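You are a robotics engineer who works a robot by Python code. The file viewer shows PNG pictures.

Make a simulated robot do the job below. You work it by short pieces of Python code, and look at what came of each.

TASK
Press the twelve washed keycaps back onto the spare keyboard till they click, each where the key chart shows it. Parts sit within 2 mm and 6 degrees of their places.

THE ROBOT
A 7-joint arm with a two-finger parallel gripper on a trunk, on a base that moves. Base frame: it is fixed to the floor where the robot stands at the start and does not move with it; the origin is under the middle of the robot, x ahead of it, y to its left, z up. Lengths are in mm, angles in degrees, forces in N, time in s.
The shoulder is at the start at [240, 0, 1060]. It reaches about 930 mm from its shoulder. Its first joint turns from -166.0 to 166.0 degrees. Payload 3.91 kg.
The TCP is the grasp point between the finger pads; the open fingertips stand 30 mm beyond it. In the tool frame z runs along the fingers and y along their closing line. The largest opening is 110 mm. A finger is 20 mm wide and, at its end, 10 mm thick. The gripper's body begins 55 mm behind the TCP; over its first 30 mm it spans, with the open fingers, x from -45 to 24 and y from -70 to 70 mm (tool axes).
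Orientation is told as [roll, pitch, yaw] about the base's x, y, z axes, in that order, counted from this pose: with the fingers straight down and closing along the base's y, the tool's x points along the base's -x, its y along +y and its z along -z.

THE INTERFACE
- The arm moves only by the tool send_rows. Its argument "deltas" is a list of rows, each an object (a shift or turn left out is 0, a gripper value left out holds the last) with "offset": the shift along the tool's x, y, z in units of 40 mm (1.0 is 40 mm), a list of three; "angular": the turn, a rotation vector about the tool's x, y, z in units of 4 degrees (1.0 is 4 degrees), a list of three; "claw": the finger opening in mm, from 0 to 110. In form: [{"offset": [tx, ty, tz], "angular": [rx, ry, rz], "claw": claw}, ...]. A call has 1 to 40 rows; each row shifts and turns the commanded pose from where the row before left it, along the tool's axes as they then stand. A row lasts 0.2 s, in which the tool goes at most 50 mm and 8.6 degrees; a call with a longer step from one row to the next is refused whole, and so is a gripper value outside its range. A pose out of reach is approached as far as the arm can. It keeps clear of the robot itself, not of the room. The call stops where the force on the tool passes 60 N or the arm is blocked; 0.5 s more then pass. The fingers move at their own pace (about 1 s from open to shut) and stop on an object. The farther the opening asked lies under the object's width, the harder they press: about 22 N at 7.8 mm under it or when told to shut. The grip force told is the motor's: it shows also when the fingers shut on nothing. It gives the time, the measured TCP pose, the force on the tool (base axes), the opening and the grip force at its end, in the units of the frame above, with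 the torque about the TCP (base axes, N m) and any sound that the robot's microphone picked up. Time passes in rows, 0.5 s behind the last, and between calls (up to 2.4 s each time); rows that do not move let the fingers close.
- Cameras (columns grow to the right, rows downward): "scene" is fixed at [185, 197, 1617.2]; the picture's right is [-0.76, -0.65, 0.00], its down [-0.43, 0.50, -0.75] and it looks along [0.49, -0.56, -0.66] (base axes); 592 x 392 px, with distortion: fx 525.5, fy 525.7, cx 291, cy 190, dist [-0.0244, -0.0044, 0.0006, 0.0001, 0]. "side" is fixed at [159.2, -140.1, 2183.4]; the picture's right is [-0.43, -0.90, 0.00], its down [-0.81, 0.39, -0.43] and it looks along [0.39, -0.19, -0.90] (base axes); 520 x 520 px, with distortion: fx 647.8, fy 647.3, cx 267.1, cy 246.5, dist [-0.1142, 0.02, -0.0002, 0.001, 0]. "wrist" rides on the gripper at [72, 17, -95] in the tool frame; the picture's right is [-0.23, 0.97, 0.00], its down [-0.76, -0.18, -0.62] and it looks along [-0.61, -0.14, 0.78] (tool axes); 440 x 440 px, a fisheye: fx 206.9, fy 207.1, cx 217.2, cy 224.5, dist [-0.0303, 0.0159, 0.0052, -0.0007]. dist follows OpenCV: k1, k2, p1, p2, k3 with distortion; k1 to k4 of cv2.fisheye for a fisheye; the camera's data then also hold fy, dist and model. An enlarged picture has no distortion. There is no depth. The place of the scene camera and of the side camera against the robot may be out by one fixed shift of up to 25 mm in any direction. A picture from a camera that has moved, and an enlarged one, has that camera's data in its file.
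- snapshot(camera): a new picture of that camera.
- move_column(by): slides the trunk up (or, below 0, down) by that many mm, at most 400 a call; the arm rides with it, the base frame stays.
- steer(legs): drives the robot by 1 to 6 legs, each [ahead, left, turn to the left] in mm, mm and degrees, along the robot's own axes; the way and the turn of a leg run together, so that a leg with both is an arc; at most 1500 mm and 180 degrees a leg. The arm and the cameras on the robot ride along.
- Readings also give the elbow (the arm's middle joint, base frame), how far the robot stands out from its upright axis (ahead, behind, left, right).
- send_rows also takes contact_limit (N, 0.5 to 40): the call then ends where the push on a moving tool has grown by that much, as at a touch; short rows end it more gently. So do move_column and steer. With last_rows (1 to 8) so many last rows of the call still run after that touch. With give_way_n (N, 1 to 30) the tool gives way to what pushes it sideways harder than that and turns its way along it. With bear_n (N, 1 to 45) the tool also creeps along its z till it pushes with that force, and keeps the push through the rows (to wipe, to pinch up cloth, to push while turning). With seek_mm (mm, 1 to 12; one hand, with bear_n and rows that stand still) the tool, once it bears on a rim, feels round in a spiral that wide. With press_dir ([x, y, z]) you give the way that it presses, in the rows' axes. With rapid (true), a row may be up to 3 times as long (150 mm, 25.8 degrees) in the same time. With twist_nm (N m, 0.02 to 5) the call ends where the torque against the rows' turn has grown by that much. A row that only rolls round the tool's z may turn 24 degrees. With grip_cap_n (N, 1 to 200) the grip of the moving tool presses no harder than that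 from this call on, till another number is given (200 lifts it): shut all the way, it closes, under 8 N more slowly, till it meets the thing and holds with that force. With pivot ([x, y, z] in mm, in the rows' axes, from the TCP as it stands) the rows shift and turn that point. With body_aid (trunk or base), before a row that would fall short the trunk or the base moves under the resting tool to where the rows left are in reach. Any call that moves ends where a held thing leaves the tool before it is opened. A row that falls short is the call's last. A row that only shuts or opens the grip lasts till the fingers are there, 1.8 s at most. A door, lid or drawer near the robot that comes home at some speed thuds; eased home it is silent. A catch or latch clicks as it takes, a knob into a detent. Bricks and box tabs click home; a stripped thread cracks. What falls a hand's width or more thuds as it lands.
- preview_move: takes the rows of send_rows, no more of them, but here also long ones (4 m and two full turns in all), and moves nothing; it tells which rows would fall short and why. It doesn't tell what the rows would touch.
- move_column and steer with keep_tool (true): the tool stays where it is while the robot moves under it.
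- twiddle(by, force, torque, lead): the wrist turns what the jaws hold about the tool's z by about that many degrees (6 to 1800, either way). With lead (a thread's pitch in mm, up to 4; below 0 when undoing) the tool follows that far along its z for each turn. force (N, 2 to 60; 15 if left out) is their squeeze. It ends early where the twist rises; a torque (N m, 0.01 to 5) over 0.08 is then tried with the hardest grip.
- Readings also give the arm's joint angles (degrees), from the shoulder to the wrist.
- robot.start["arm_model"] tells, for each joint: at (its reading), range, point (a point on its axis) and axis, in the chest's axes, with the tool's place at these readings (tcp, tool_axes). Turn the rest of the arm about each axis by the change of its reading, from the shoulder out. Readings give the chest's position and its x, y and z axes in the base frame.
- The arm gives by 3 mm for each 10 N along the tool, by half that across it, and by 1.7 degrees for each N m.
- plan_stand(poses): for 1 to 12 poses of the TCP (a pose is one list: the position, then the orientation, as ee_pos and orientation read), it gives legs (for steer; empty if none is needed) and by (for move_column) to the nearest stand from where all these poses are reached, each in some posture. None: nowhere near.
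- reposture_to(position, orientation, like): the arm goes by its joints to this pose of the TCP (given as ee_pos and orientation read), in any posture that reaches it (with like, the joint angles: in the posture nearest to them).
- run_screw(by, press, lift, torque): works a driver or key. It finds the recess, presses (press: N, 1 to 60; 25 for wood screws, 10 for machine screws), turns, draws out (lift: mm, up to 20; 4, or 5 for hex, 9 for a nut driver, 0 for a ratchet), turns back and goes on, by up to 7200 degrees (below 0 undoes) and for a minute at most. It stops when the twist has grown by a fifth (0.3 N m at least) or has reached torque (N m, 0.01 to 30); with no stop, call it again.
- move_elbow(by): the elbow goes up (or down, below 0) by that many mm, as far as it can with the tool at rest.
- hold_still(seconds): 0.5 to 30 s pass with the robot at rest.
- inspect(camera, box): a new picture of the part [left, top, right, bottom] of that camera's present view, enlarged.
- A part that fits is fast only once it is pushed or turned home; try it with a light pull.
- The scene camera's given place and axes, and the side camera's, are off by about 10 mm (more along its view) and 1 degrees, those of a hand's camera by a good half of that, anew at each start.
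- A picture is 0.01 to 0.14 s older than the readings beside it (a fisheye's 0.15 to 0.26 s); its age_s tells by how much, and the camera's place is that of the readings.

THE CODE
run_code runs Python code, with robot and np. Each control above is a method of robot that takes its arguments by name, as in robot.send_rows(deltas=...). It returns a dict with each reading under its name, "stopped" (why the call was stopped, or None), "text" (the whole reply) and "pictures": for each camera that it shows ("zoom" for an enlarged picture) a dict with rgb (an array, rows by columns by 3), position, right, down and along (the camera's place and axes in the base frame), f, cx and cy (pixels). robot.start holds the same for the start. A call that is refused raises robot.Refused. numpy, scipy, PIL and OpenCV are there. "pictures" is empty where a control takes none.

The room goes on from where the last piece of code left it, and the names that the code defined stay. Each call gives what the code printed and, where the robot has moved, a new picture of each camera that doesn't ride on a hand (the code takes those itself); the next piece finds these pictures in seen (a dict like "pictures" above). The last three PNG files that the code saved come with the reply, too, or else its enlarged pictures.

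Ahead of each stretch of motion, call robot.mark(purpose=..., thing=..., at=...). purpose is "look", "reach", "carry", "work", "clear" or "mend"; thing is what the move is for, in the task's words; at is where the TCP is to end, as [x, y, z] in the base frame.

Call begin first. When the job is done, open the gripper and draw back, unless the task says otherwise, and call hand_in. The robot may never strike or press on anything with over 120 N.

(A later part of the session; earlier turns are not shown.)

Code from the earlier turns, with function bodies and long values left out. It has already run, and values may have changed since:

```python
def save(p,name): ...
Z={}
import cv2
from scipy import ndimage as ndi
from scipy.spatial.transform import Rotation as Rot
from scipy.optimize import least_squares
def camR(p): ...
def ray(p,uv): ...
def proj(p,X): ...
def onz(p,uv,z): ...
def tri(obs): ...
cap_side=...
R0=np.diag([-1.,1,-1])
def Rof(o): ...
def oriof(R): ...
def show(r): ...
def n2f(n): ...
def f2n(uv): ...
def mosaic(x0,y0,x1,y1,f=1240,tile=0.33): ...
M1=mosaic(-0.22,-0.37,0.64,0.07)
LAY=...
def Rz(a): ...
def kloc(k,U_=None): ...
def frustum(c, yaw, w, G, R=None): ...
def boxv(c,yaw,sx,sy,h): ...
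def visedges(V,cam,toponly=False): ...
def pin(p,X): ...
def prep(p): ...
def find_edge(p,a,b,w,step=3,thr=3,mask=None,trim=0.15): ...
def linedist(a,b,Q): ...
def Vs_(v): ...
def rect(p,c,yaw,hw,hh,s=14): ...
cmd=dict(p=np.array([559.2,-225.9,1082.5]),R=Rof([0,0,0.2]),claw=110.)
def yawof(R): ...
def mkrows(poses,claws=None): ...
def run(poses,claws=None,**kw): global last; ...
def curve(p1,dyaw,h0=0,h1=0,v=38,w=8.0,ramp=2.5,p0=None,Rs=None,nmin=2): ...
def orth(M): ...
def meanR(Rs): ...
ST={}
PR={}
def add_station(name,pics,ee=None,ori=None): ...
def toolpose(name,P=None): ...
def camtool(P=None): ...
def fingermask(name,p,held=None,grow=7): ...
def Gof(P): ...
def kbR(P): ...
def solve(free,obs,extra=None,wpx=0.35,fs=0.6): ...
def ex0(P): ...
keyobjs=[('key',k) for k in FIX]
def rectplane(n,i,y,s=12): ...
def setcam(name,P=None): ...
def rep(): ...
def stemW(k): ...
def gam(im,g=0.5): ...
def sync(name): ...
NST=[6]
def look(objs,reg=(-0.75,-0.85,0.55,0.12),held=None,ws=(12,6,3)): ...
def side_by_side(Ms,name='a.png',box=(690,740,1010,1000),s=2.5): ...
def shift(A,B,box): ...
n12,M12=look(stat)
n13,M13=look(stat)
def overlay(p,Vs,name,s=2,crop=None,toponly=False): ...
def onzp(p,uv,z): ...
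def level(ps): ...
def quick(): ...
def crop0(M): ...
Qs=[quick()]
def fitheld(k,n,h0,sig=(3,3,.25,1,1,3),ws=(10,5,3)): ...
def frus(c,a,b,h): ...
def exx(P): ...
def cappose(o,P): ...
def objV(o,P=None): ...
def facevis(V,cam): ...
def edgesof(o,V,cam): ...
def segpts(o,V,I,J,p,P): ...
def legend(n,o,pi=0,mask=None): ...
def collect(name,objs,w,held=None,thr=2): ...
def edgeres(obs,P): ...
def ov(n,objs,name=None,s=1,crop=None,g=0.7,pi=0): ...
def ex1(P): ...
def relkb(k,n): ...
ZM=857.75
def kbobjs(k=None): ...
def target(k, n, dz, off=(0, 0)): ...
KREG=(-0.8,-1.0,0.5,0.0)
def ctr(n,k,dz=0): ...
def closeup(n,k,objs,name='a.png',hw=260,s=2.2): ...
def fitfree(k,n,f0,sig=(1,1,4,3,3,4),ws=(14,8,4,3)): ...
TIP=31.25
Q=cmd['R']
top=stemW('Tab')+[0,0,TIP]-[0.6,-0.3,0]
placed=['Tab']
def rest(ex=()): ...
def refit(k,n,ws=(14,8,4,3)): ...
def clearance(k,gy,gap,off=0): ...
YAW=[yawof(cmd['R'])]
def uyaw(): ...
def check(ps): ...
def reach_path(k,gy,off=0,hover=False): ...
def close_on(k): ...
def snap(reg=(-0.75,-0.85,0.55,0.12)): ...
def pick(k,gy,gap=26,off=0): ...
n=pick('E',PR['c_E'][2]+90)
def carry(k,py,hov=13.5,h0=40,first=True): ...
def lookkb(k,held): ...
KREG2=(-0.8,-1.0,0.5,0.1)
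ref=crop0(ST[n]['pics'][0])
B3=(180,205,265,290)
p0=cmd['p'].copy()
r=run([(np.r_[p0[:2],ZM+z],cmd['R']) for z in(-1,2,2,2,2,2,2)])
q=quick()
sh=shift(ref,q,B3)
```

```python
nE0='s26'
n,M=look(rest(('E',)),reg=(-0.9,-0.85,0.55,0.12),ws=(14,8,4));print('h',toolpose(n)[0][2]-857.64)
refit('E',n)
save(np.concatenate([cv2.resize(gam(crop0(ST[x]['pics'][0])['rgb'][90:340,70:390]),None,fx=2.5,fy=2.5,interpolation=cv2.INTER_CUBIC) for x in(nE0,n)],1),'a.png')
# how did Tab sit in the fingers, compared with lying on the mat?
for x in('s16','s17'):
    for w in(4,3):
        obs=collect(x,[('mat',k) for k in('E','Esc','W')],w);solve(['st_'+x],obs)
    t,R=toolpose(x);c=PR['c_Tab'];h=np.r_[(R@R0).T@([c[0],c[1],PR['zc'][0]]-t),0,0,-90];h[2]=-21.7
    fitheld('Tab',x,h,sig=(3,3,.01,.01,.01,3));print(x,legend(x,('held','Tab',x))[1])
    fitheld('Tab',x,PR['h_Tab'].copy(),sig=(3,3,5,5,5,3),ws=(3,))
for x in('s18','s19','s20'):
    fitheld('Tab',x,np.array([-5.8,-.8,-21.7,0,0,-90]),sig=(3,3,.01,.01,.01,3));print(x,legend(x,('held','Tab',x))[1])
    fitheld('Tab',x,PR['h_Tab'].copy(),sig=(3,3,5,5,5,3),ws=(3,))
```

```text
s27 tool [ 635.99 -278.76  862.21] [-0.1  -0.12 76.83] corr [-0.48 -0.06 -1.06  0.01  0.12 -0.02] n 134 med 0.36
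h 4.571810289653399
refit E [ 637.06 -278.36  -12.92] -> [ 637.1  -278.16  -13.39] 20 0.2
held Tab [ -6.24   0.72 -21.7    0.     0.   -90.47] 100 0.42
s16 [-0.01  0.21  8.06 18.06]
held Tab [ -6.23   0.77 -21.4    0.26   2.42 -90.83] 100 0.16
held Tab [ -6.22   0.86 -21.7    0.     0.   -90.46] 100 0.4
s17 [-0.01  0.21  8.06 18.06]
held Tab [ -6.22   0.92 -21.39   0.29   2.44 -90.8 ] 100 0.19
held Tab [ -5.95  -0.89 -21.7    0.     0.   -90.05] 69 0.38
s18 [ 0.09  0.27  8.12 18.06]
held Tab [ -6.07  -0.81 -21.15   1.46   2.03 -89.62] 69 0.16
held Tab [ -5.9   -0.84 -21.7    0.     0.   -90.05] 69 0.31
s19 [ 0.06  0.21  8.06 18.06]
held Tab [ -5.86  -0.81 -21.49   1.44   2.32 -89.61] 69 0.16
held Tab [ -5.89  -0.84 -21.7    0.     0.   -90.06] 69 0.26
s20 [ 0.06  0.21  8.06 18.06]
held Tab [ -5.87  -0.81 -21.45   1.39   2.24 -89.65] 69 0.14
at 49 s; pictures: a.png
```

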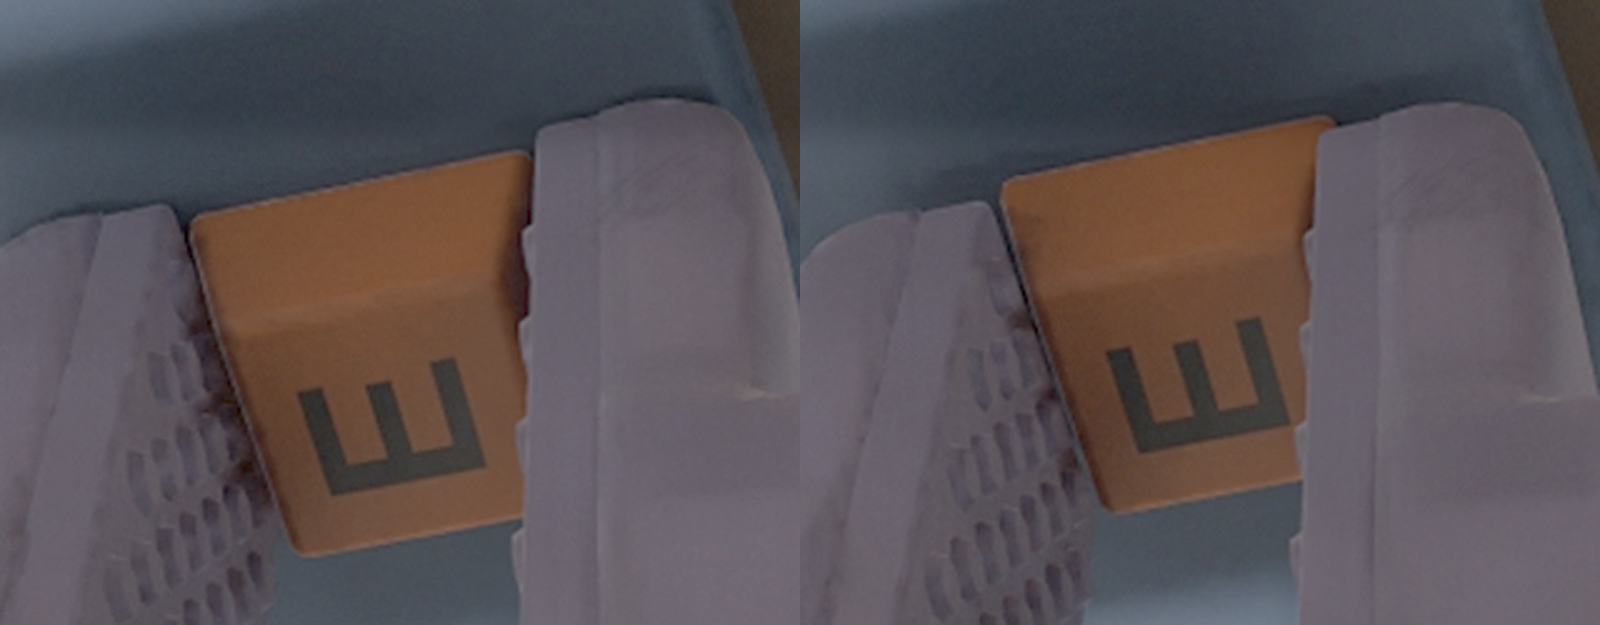

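```python
def fine(A,B,box,d0=(0,0)):
    def g(M):
        a=np.log(M['rgb'][...,0].astype(np.float32)+5);return cv2.GaussianBlur(a,(0,0),1.2)-cv2.GaussianBlur(a,(0,0),4)
    a,b=g(A),g(B);x0,y0,x1,y1=box;ys,xs=np.mgrid[y0:y1,x0:x1];T=a[y0:y1,x0:x1];bs=ndi.spline_filter(b)
    ox,oy=B['cx']-A['cx'],B['cy']-A['cy']
    f=lambda v:(v[2]*ndi.map_coordinates(bs,[ys+v[1]+oy,xs+v[0]+ox],prefilter=False)-T).ravel()
    s=least_squares(f,[d0[0]+.01,d0[1]+.01,1],diff_step=None,x_scale=1,jac='3-point');return np.round(s.x[:2],3).tolist()
for q in Qs[1:]:print('Tab hold',fine(Qs[0],q,(175,160,255,292)))
for x in('s18','s19','s20','s21'):print(x,fine(Qs[0],ST[x]['pics'][0],(175,160,255,292)))
print('S 12->13',fine(M12,M13,(810,872,882,942)))
# mat edge thickness from two views
def tri2(obs):
    A=np.zeros((3,3));b=np.zeros(3)
    for p,uv in obs:
        d=p['R']@np.array([(uv[0]-p['cx'])/p['f'],(uv[1]-p['cy'])/p['f'],1]);d/=np.linalg.norm(d);Mx=np.eye(3)-np.outer(d,d);A+=Mx;b+=Mx@p['position']
    return np.linalg.solve(A,b)
p=ST['s26']['pics'][0]
save(cv2.resize(gam(p['rgb'][540:740,950:1200]),None,fx=4,fy=4,interpolation=cv2.INTER_CUBIC),'a.png')
p=ST['s19']['pics'][0]
save(cv2.resize(gam(p['rgb'][1380:1570,1450:1720]),None,fx=4,fy=4,interpolation=cv2.INTER_CUBIC),'b.png')
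save(cv2.resize(gam(M1['rgb'][60:140,10:130]),None,fx=8,fy=8,interpolation=cv2.INTER_CUBIC),'c.png')
```

```text
Tab hold [0.011, -0.006]
Tab hold [0.014, -0.003]
Tab hold [0.03, -0.007]
Tab hold [0.038, -0.005]
Tab hold [0.046, -0.01]
s18 [0.05, 0.111]
s19 [0.19, 0.11]
s20 [0.325, 0.243]
s21 [0.347, 0.24]
S 12->13 [-0.01, -0.003]
at 49 s; pictures: a.png, b.png, c.png
```

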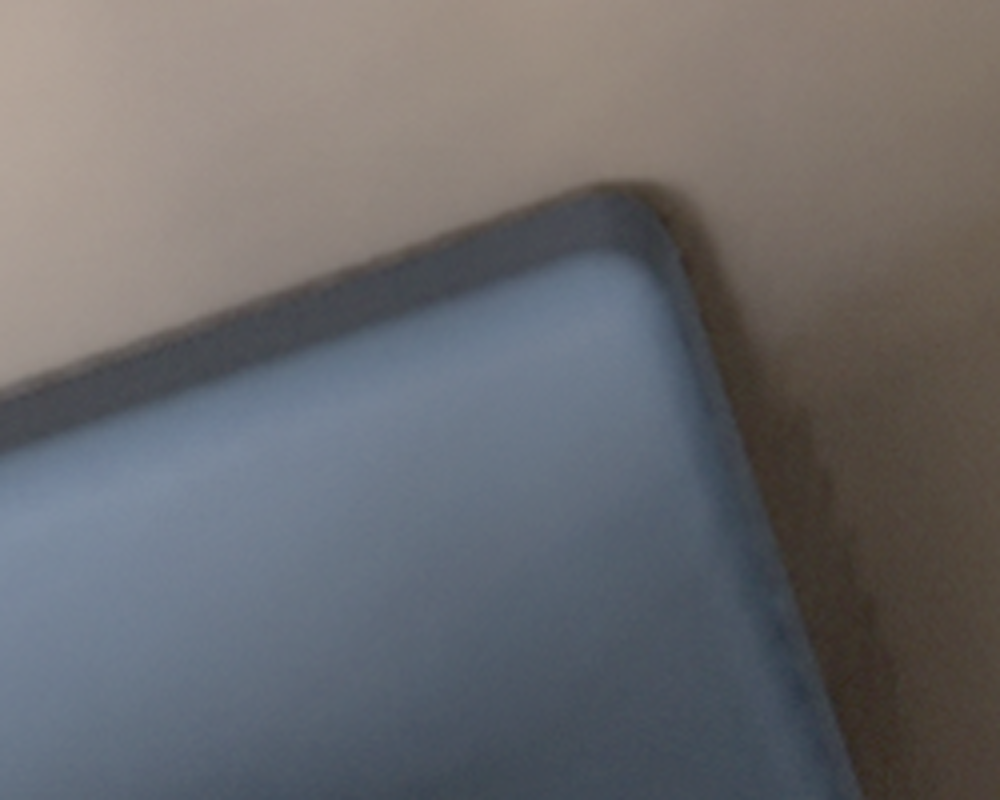

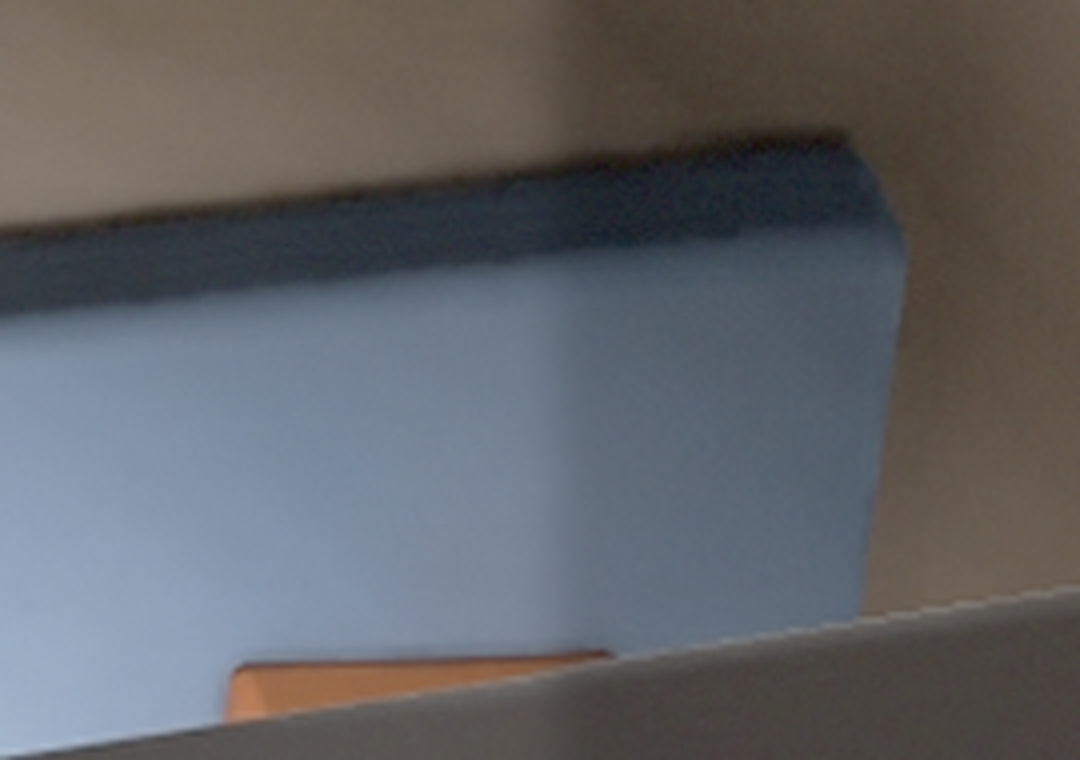

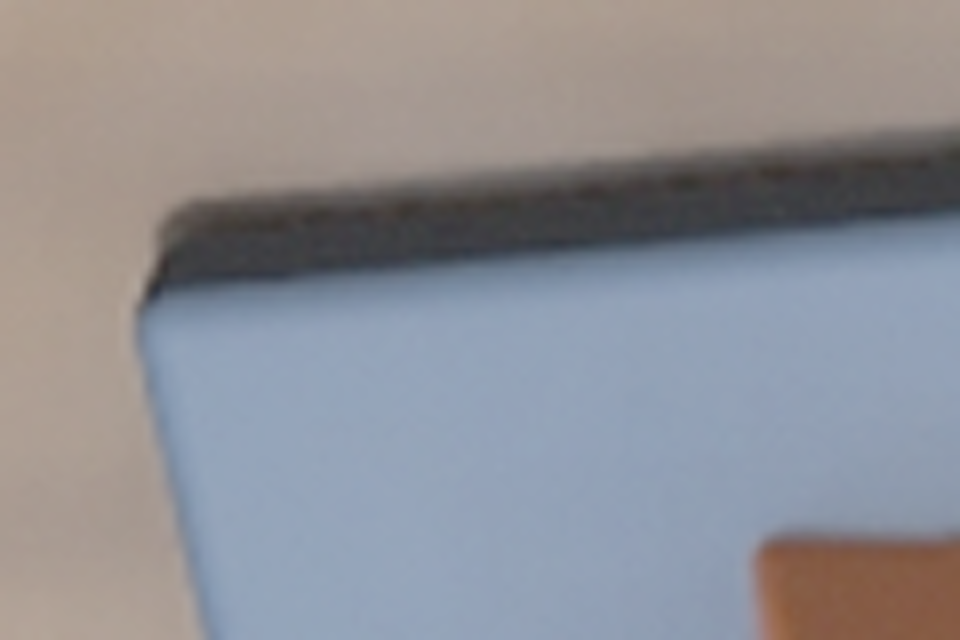

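```python
robot.mark(purpose='mend',thing='E keycap',at=[636.6,-278.2,ZM])
p0=cmd['p'].copy();refE=ST['s26']['pics'][0]
def fine0(A,B,box):
    a,b=crop0(A),crop0(B);s=shift(a,b,box);return fine(a,b,box,s[:2])
for z in(-1,-4):
    r=run([(np.r_[p0[:2],ZM+z],cmd['R'])]*4)
    r=robot.hold_still(seconds=0.5);last=r;print('   mean',r['mean force'],r['finger_gap'],r['grip_force'])
    n,M=look(rest(('E',)),reg=(-0.9,-0.85,0.55,0.12),ws=(14,8,4));print('   h',toolpose(n)[0][2]-857.64,fine0(refE,M,B3))
```

```text
{'stopped': None, 'time_s': 49.9, 'ee_pos': [637.0, -279.0, 861.1], 'orientation': [-0.2, -0.1, 76.9], 'wrist_force': [-1.2, 0.0, 11.4], 'finger_gap': 15.3, 'grip_force': 22.6, 'joint angles': [-76.9, 102.3, 94.7, 131.0, 83.7, 78.5, 50.3]}
   >> mean force: [-0.44, -0.11, 10.69]
   >> joints allow a turn about the tool's z of: [120.0, -220.0]
   cmd [ 636.57 -278.25  856.75] [ 0.    0.   77.08] read-cmd [ 0.43 -0.75  4.35]
   mean [-0.51, 0.37, 10.49] 15.3 21.9
s28 tool [ 636.34 -278.86  860.94] [-0.14 -0.14 76.92] corr [-0.34  0.27 -0.58  0.02  0.07  0.  ] n 131 med 0.37
   h 3.3008145769967996 [2.381, -12.706]
{'stopped': None, 'time_s': 51.3, 'ee_pos': [636.9, -279.9, 858.7], 'orientation': [-0.2, -0.1, 76.9], 'wrist_force': [-1.2, 0.5, 11.2], 'finger_gap': 16.8, 'grip_force': 22.4, 'joint angles': [-76.9, 102.1, 95.1, 131.0, 84.1, 78.3, 50.2]}
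   >> mean force: [-0.68, 0.08, 11.08]
   >> joints allow a turn about the tool's z of: [120.0, -220.0]
   cmd [ 636.57 -278.25  853.75] [ 0.    0.   77.08] read-cmd [ 0.33 -1.65  4.95]
   mean [-0.48, 0.16, 10.9] 16.8 22.1
s29 tool [ 636.56 -278.95  858.04] [-0.11 -0.15 76.98] corr [-0.47  0.77 -0.58  0.03  0.07  0.02] n 132 med 0.35
   h 0.39628932689663543 [1.245, -0.431]
at 52 s; pictures: scene, side, 489_zoom.png, 490_zoom.png, 491_zoom.png
```

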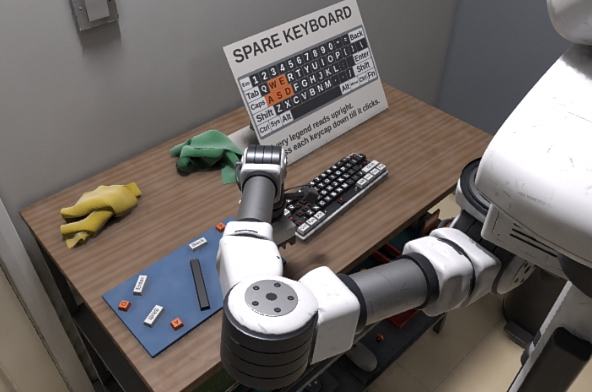

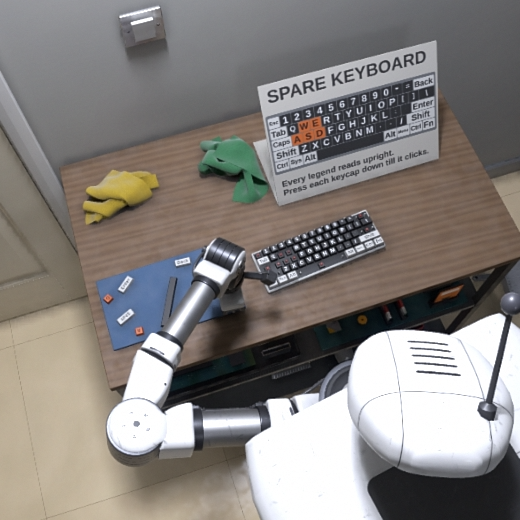

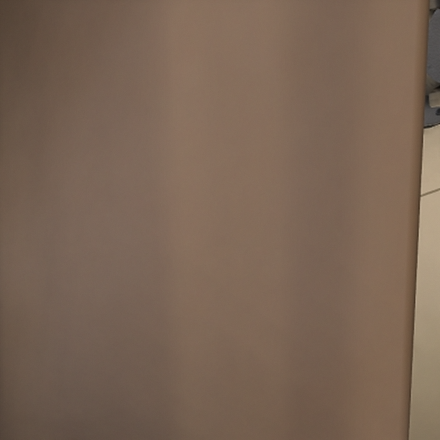

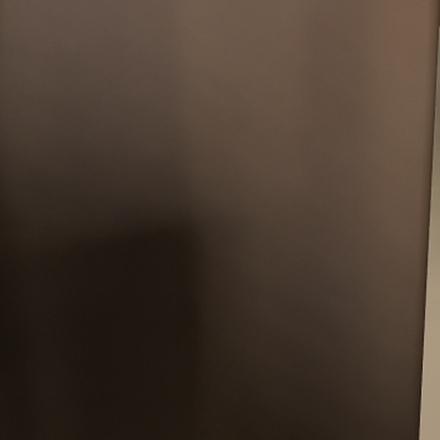

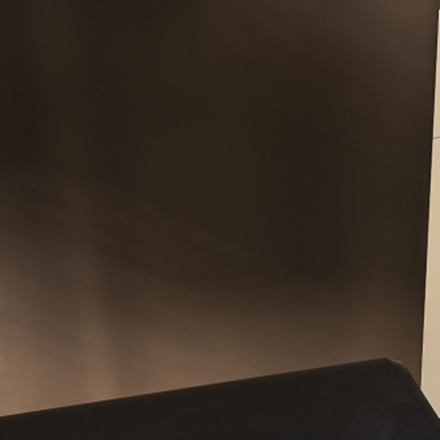

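```python
p0=cmd['p'].copy()
r=run([(np.r_[p0[:2],ZM-6],cmd['R'])]*3,[22]*3)
nA,MA=look(rest(('E',)),reg=(-0.9,-0.85,0.55,0.12),ws=(14,8,4));print('   h',toolpose(nA)[0][2]-857.64,fine0(refE,MA,B3))
r=run([(cmd['p'],cmd['R'])]*2,[12]*2)
nB,MB=look(rest(('E',)),reg=(-0.9,-0.85,0.55,0.12),ws=(14,8,4));print('   h',toolpose(nB)[0][2]-857.64,fine0(refE,MB,B3))
robot.mark(purpose='carry',thing='E keycap',at=(stemW('E')+[0,0,32]).tolist())
r=run([(np.r_[p0[:2],ZM+z],cmd['R']) for z in(-2,1,2,2)])
nC,MC=look(rest(('E',)),reg=(-0.9,-0.85,0.55,0.12),ws=(14,8,4));print('   h',toolpose(nC)[0][2]-857.64,fine0(refE,MC,B3))
save(np.concatenate([cv2.resize(gam(crop0(x)['rgb'][90:340,110:330]),None,fx=2.4,fy=2.4,interpolation=cv2.INTER_CUBIC) for x in(MA,MB,MC)],1),'a.png')
```

```text
{'stopped': None, 'time_s': 52.5, 'ee_pos': [636.0, -279.4, 857.9], 'orientation': [0.1, 0.1, 76.9], 'wrist_force': [-4.0, 0.3, 14.9], 'finger_gap': 21.4, 'grip_force': 0.1, 'joint angles': [-76.9, 102.0, 95.2, 130.8, 84.0, 78.3, 50.5]}
   >> mean force: [-4.66, 0.39, 15.93]
   >> joints allow a turn about the tool's z of: [120.0, -220.0]
   cmd [ 636.57 -278.25  851.75] [ 0.    0.   77.08] read-cmd [-0.57 -1.15  6.15]
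s30 tool [ 634.86 -278.33  856.8 ] [ 0.09  0.08 76.91] corr [-0.84  0.46 -0.64  0.02  0.06  0.02] n 47 med 0.85
   h -0.8406303667610473 [-27.041, 4.274]
{'stopped': None, 'time_s': 53.5, 'ee_pos': [636.3, -279.4, 857.9], 'orientation': [0.0, 0.0, 77.0], 'wrist_force': [-0.3, 0.9, 14.8], 'finger_gap': 17.5, 'grip_force': 12.8, 'joint angles': [-76.9, 102.0, 95.2, 130.8, 84.2, 78.3, 50.4]}
   >> mean force: [-1.06, -0.24, 15.81]
   >> joints allow a turn about the tool's z of: [120.0, -220.0]
   cmd [ 636.57 -278.25  851.75] [ 0.    0.   77.08] read-cmd [-0.27 -1.15  6.15]
s31 tool [ 634.89 -277.6   857.23] [ 0.05  0.   77.05] corr [-1.31  0.89 -1.04 -0.    0.1   0.08] n 133 med 0.56
   h -0.4082710581437823 [-0.64, -1.795]
{'stopped': None, 'time_s': 54.4, 'ee_pos': [636.2, -279.8, 862.1], 'orientation': [-0.1, -0.1, 76.9], 'wrist_force': [-0.3, -0.6, 3.7], 'finger_gap': 16.1, 'grip_force': 9.6, 'joint angles': [-77.0, 102.3, 94.6, 130.9, 83.6, 78.5, 50.5]}
   >> joints allow a turn about the tool's z of: [120.0, -220.0]
   cmd [ 636.57 -278.25  859.75] [ 0.    0.   77.08] read-cmd [-0.37 -1.55  2.35]
s32 tool [ 634.34 -277.86  860.64] [-0.02 -0.07 76.98] corr [-1.33  0.86 -1.19  0.01  0.13  0.08] n 137 med 0.53
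   h 3.002941780623928 [1.184, -13.359]
at 54 s; pictures: scene, side, a.png
```

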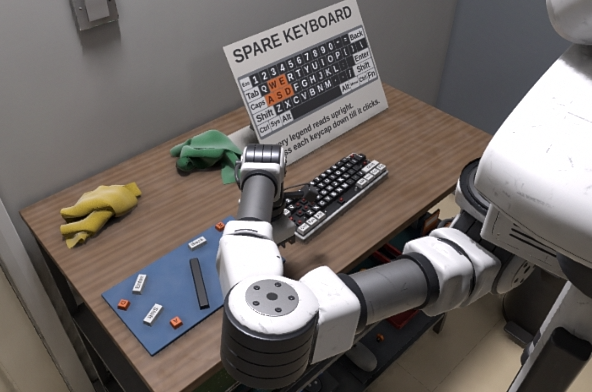

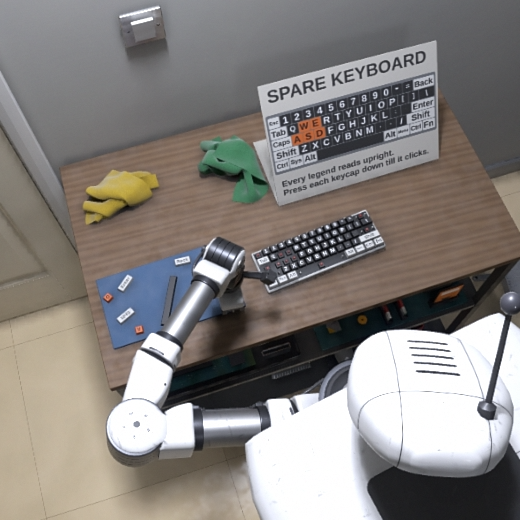

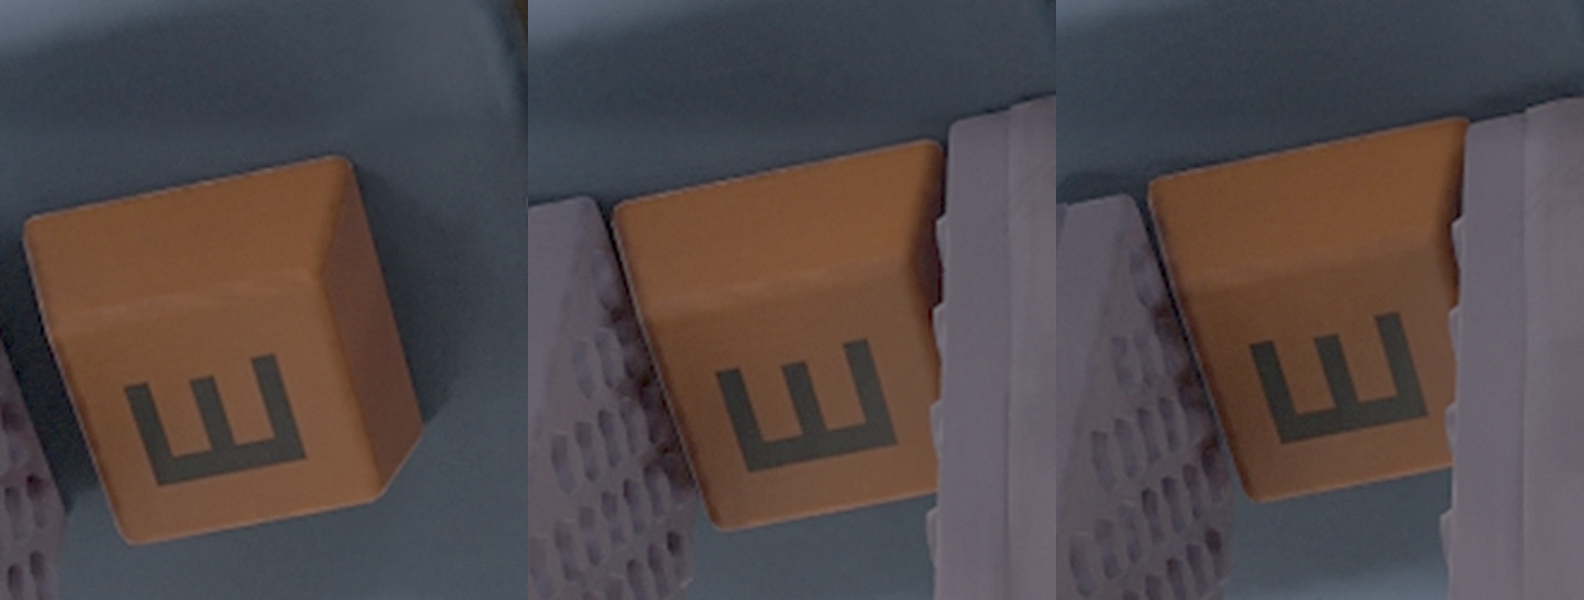

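```python
# mat as a rounded slab: centre x,y, yaw | depth, length, thickness, radius
PR['mp']=np.array([714.5,-163.,-6.6]);PR['md']=np.array([170.,305.,4.5,1.5])
def matV(P):
    a,b,T,r=P['md'];x,y=a/2-r,b/2-r;z=P['zc'][0]-9.5
    V=np.array([[x,y,-r],[-x,y,-r],[-x,-y,-r],[x,-y,-r],[x,y,r-T],[-x,y,r-T],[-x,-y,r-T],[x,-y,r-T]])
    return V@Rz(P['mp'][2]).T+[P['mp'][0],P['mp'][1],z]
def matsegs(p,P):
    V=matV(P);c=p['position'];out=[]
    for i in range(4):
        j=(i+1)%4;nrm=(V[i]+V[j])/2-V[:4].mean(0);k=4 if nrm@(c-V[i])>0 else 0
        A,B=V[i+k],V[j+k];n=np.cross(A-c,B-A);n/=np.linalg.norm(n);n*=np.sign(n@nrm)*P['md'][3];out.append((A+n,B+n))
    return out
def matedges(n,pi=0,w=25):
    setcam(n);p=ST[n]['pics'][pi];m=fingermask(n,p,grow=14);I=p['sm'];bl=np.ascontiguousarray((I[...,2]-I[...,0])/(I.sum(2)+10));H,Wd=bl.shape;out=[]
    cq=matV(PR).mean(0)
    for i,(A,B) in enumerate(matsegs(p,PR)):
        L=np.linalg.norm(B-A)
        for s_ in np.arange(6,L-6,5):
            X=A+(B-A)*s_/L
            if (X-p['position'])@p['R'][:,2]<30:continue
            q,q2,q3=pin(p,[X,X+(B-A)/L,X+(cq-X)*.01]);t=(q2-q)/np.linalg.norm(q2-q);nn=np.array([-t[1],t[0]]);nn*=-np.sign(nn@(q3-q))
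            o=np.arange(-w,w,.25);P_=q+o[:,None]*nn
            if P_.min()<2 or P_[:,0].max()>Wd-3 or P_[:,1].max()>H-3 or m[P_[:,1].astype(int),P_[:,0].astype(int)].any():continue
            v=np.mean([ndi.map_coordinates(bl,[(P_+d*t)[:,1],(P_+d*t)[:,0]],order=1) for d in(-2,-1,0,1,2)],0)
            if v[0]<.02 or v[-1]>-.02:continue
            k=np.argmax(v<0);out.append((n,pi,i,P_[k]))
    return out
def matres(ob,P):
    r=[];cache={}
    for n,pi,i,q in ob:
        p=ST[n]['pics'][pi]
        if (n,pi) not in cache:setcam(n,P);cache[n,pi]=matsegs(p,P)
        A,B=cache[n,pi][i];nr=np.cross(A-p['position'],B-A);nr/=np.linalg.norm(nr)
        d=p['R']@np.array([(q[0]-p['cx'])/p['f'],(q[1]-p['cy'])/p['f'],1]);r.append(nr@d/np.linalg.norm(d)*p['f'])
    return np.array(r)
for w in(40,15):
    ob=sum([matedges(x,0,w if x!='s1' else w*.6) for x in('s1','s2','s4','s15','s16','s19','s26')],[])+matedges('s0',1,10)
    rob=lambda e:np.sign(e)*np.sqrt(2*(np.sqrt(1+e*e)-1))
    s=solve(['mp','md'],[],lambda P:np.r_[rob(matres(ob,P)),(P['md'][3]-1.5)/.3]);print(len(ob),PR['mp'],PR['md'],np.median(np.abs(matres(ob,PR))))
from collections import Counter
print(Counter((o[0],o[2]) for o in ob))
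mp0=PR['mp'].copy()
sideNow=robot.inspect(camera='side',box=[90,225,250,365])['pictures']['zoom']
for k,uv in cap_side.items():
    if k in('D','Enter','Shift','A','Back'):
        b=(uv[0]-14,uv[1]-14,uv[0]+14,uv[1]+14);s_=shift(Z['mat'],sideNow,b);d=fine(Z['mat'],sideNow,b,s_[:2]);X=onz(Z['mat'],[uv,np.array(uv)+d],836);print(k,d,X[1]-X[0])
save(np.concatenate([Z['mat']['rgb'],sideNow['rgb']],1),'a.png')
ov(nC,rest(),'b.png',s=.7,g=.6);
```

```text
431 [ 715.37 -166.54   -6.75] [171.46 301.52   6.37   1.55] 0.32666337619426916
473 [ 715.37 -166.53   -6.75] [171.46 301.52   6.39   1.51] 0.30130259611307114
Counter({('s1', 1): 48, ('s1', 3): 39, ('s0', 1): 34, ('s1', 2): 32, ('s15', 2): 32, ('s16', 2): 32, ('s26', 2): 32, ('s2', 3): 27, ('s0', 0): 26, ('s15', 1): 23, ('s16', 1): 19, ('s1', 0): 17, ('s0', 2): 17, ('s2', 1): 16, ('s2', 2): 16, ('s4', 1): 15, ('s4', 2): 15, ('s19', 2): 11, ('s15', 3): 7, ('s16', 3): 6, ('s26', 3): 5, ('s26', 1): 3, ('s19', 1): 1})
Shift [-0.173, -4.361] [ 3.02 -0.99  0.  ]
A [-0.112, -4.566] [ 3.07 -1.09  0.  ]
D [-0.415, -3.849] [ 2.83 -0.71  0.  ]
Back [-0.698, -3.764] [ 2.94 -0.68  0.  ]
Enter [-0.624, -4.028] [ 3.07 -0.67  0.  ]
at 54 s; pictures: a.png, b.png
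```

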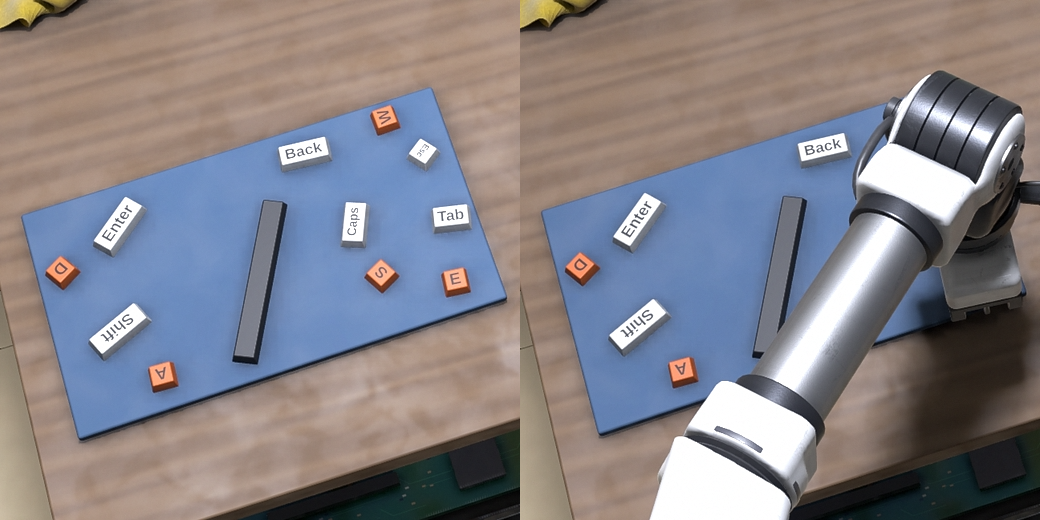

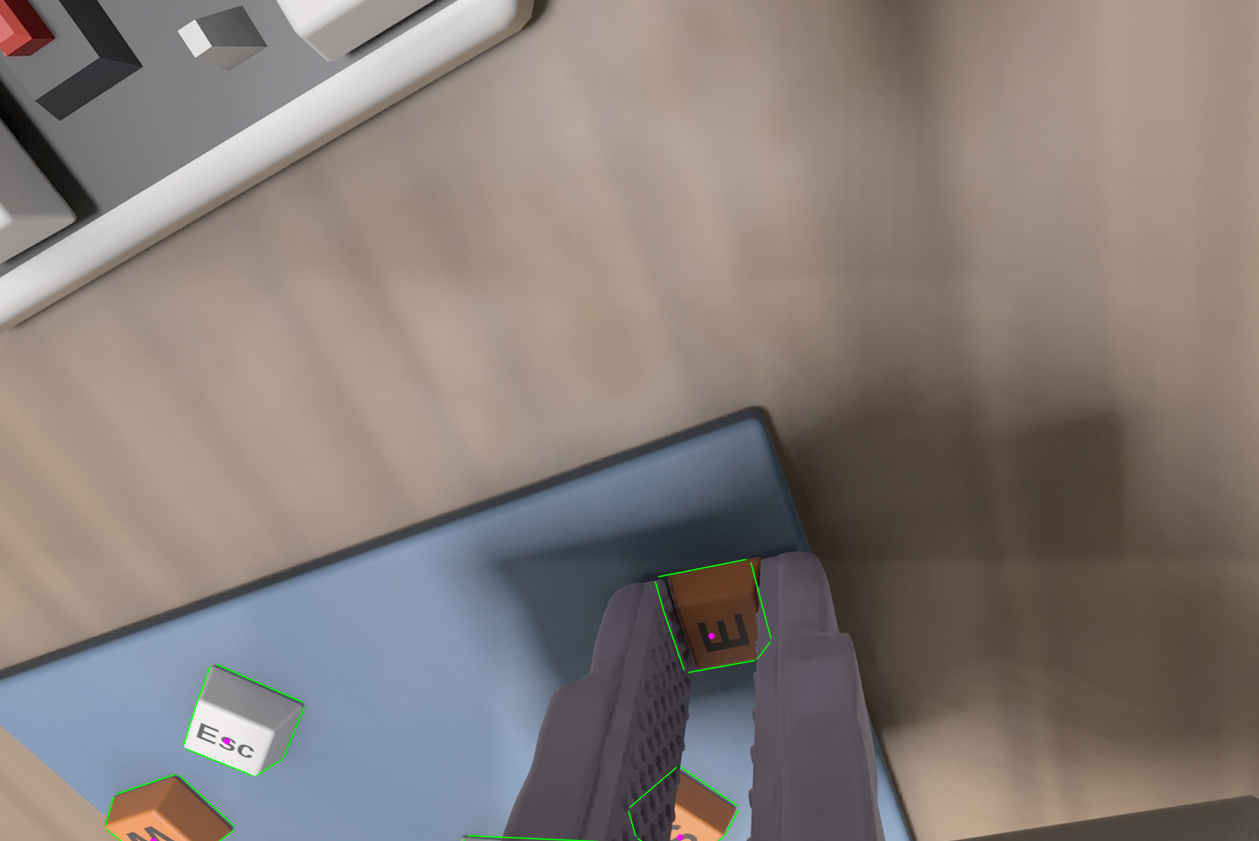

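```python
def shiftmat(d):
    PR['mp'][:2]+=d
    for _,j in rest():PR['c_'+j][:2]+=d
shiftmat(np.array([2.95,-0.85]))
for w in(14,8,4):
    obs=collect(nC,rest(('E',)),w*2 if w==14 else w);solve(['st_'+nC],obs)
t,R=toolpose(nC);print(t,oriof(R),PR['st_'+nC])
PR['c_E'][:2]=t[:2]+Rz(77)[:2,:2]@[0.3,-.6];refit('E',nC)
def matloc(xy):return Rz(PR['mp'][2])[:2,:2].T@(np.array(xy[:2])-PR['mp'][:2])
def matw(xy):return Rz(PR['mp'][2])[:2,:2]@np.array(xy)+PR['mp'][:2]
print('E on mat',matloc(PR['c_E']))
BETA=11.7;Y0=-0.6;ZT=ZM-TIP
def Rx(a):return Rot.from_euler('x',a,degrees=True).as_matrix()
def tippose(xy,h,yaw,b):
    # fingertip centre at xy, h above the mat; b>0 lowers the +y finger
    Q=Rz(yaw)@Rx(-b)@R0
    return np.r_[xy[:2],ZT+h]-Q@[0,Y0,TIP],Q
def gripfinal(cxy,yaw,s,e=1.3,w=18.):
    b=np.radians(BETA);g=w*np.cos(b)
    l=w/2-g/2*np.cos(b)-e*np.sin(b);h=g/2*np.sin(b)-e*np.cos(b)
    return np.array(cxy)+Rz(yaw)[:2,1]*s*l,h
yaw=PR['mp'][2]+90;cl=matloc(PR['c_E']);cf=matw([-85+9-3.5,cl[1]])
xyF,hF=gripfinal(cf,yaw,1);xy0=PR['c_E'][:2].copy();print(xy0,xyF,hF)
wp=[(0,2.5,0),(0,3,.15),(.05,4,.45),(.2,4.6,.8),(.45,4.6,1),(.7,4.0,1),(.9,2.6,1),(1,1.2,1),(1,hF,1),(1,hF,1),(1,hF,1)]
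ps=[tippose(xy0+(xyF-xy0)*a,h,77.08+(yaw-77.08)*b,BETA*b) for a,h,b in wp];check(ps)
robot.mark(purpose='mend',thing='E keycap',at=ps[-1][0].tolist())
r=run(ps,[22]*len(ps))
n,M=look(rest(('E',)),reg=(-0.9,-0.85,0.55,0.12),ws=(14,8,4))
def tipof(n):
    t,R=toolpose(n);return t+R@[0,Y0,TIP]
print('tip',matloc(tipof(n)),tipof(n)[2]-ZT,'want',matloc(xyF),hF)
PR['c_E']=np.r_[matw([-85+9-1.3,cl[1]]),yaw-90];refit('E',n);print('E on mat',matloc(PR['c_E']))
ov(n,rest(),'a.png',s=.8,g=.6);
```

```text
[ 636.08 -278.88  861.52] [-0.09 -0.07 76.9 ] [ 0.41 -0.16 -0.31 -0.01  0.06 -0.01]
refit E [ 636.73 -278.72  -13.39] -> [ 636.84 -278.26  -13.2 ] 21 0.1
E on mat [ -67.89 -119.69]
[ 636.84 -278.26] [ 625.2  -276.88] 0.5141758540482171
{'stopped': None, 'time_s': 57.4, 'ee_pos': [618.6, -276.4, 858.7], 'orientation': [-11.5, 0.3, 83.0], 'wrist_force': [-0.8, 0.7, -0.1], 'finger_gap': 22.1, 'grip_force': 0.1, 'joint angles': [-85.7, 100.9, 94.2, 140.6, 94.9, 71.0, 40.7]}
   >> mean force: [0.32, 0.42, 0.53]
   >> joints allow a turn about the tool's z of: [130.0, -210.0]
   cmd [ 618.33 -276.07  857.49] [-11.7    0.    83.25] read-cmd [ 0.27 -0.33  1.21]
s33 tool [ 619.04 -275.83  857.58] [-11.44   0.34  83.06] corr [-0.13 -0.19 -0.6  -0.06  0.09  0.01] n 192 med 0.73
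tip [ -79.07 -119.57] 0.5691477902990982 want [ -79.61 -119.69] 0.5141758540482171
refit E [ 627.49 -277.15   -6.75] -> [ 627.76 -277.17   -6.72] 39 0.32
E on mat [ -77.04 -119.67]
at 57 s; pictures: scene, side, a.png
```

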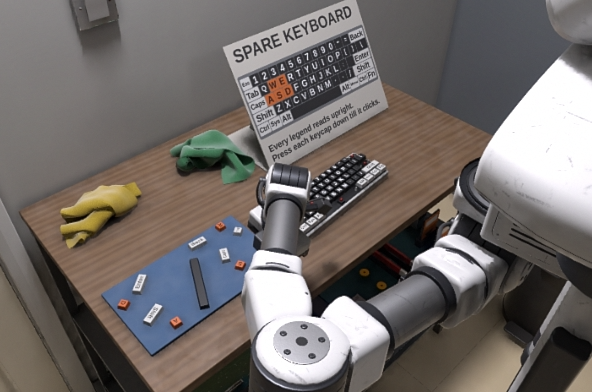

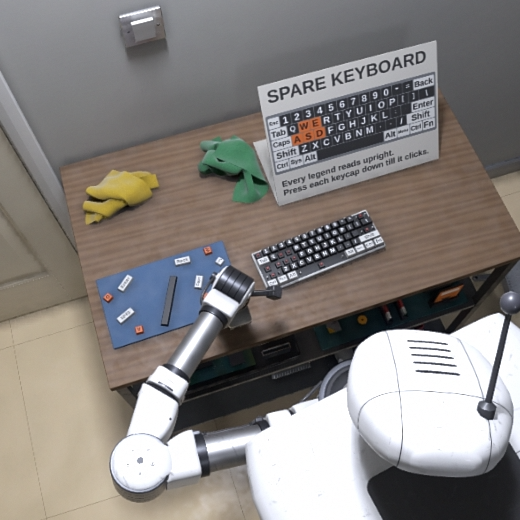

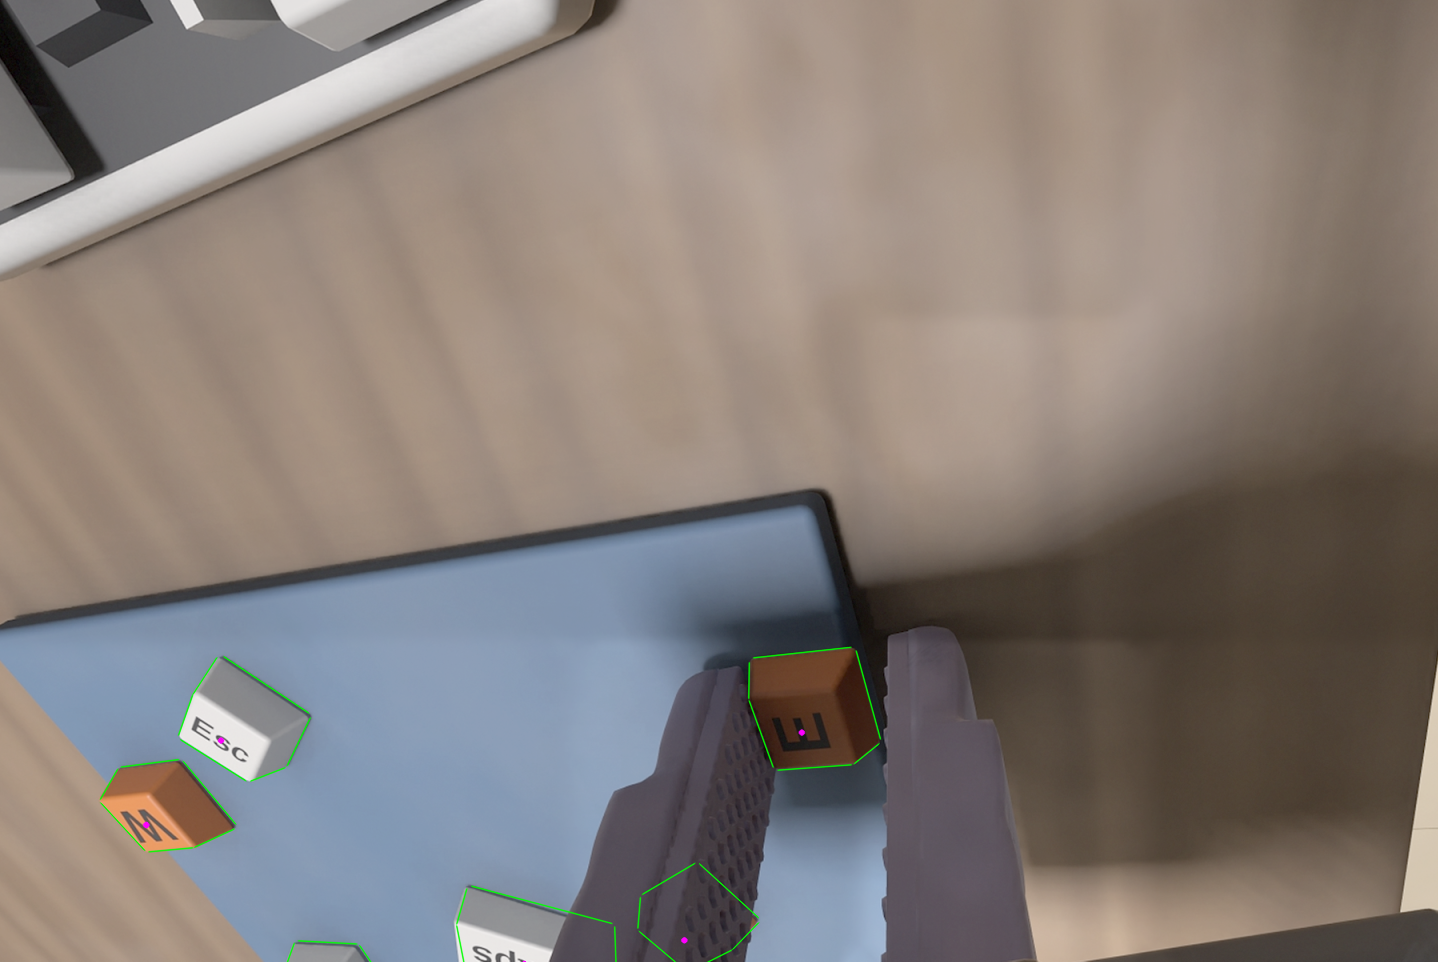

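```python
MA=M
r=run([(cmd['p'],cmd['R'])]*2,[0]*2)
nB,MB=look(rest(('E',)),reg=(-0.9,-0.85,0.55,0.12),ws=(14,8,4));print('tip',matloc(tipof(nB)),tipof(nB)[2]-ZT)
robot.mark(purpose='carry',thing='E keycap',at=(stemW('E')+[0,0,32]).tolist())
p0=cmd['p'].copy()
r=run([(p0+[0,0,z],cmd['R']) for z in(1.5,2.5,2.5,2.5)])
nC,MC=look(rest(('E',)),reg=(-0.9,-0.85,0.55,0.12),ws=(14,8,4));print('tip',matloc(tipof(nC)),tipof(nC)[2]-ZT,fine0(MB,MC,(165,215,250,300)))
save(np.concatenate([cv2.resize(gam(crop0(x)['rgb'][90:340,110:330]),None,fx=2.4,fy=2.4,interpolation=cv2.INTER_CUBIC) for x in(MA,MB,MC)],1),'a.png')
```

```text
{'stopped': None, 'time_s': 58.4, 'ee_pos': [618.6, -276.3, 858.8], 'orientation': [-11.5, 0.3, 83.1], 'wrist_force': [-0.5, 0.4, 0.4], 'finger_gap': 17.1, 'grip_force': 22.3, 'joint angles': [-85.7, 100.9, 94.2, 140.6, 94.9, 71.0, 40.7]}
   >> mean force: [0.09, 0.3, -0.26]
   >> joints allow a turn about the tool's z of: [130.0, -210.0]
   cmd [ 618.33 -276.07  857.49] [-11.7    0.    83.25] read-cmd [ 0.27 -0.23  1.31]
s34 tool [ 619.05 -275.89  857.61] [-11.44   0.34  83.09] corr [-0.09 -0.32 -0.63 -0.06  0.09 -0.  ] n 194 med 0.77
tip [ -79.05 -119.63] 0.5965362401960874
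{'stopped': None, 'time_s': 59.3, 'ee_pos': [618.8, -274.9, 859.3], 'orientation': [-11.5, 0.3, 83.0], 'wrist_force': [0.1, 0.1, 0.8], 'finger_gap': 17.1, 'grip_force': 22.2, 'joint angles': [-85.8, 101.1, 93.9, 140.6, 94.5, 71.1, 40.8]}
   >> mean force: [0.0, 0.18, 0.04]
   >> joints allow a turn about the tool's z of: [130.0, -210.0]
   cmd [ 618.33 -276.07  859.99] [-11.7    0.    83.25] read-cmd [ 0.47  1.17 -0.69]
s35 tool [ 619.12 -275.71  859.51] [-11.48   0.36  83.03] corr [-0.09 -0.14 -0.53 -0.06  0.08  0.03] n 195 med 0.74
tip [ -78.97 -119.46] 2.5039569390786482 [-0.006, 0.009]
at 59 s; pictures: scene, side, a.png
```

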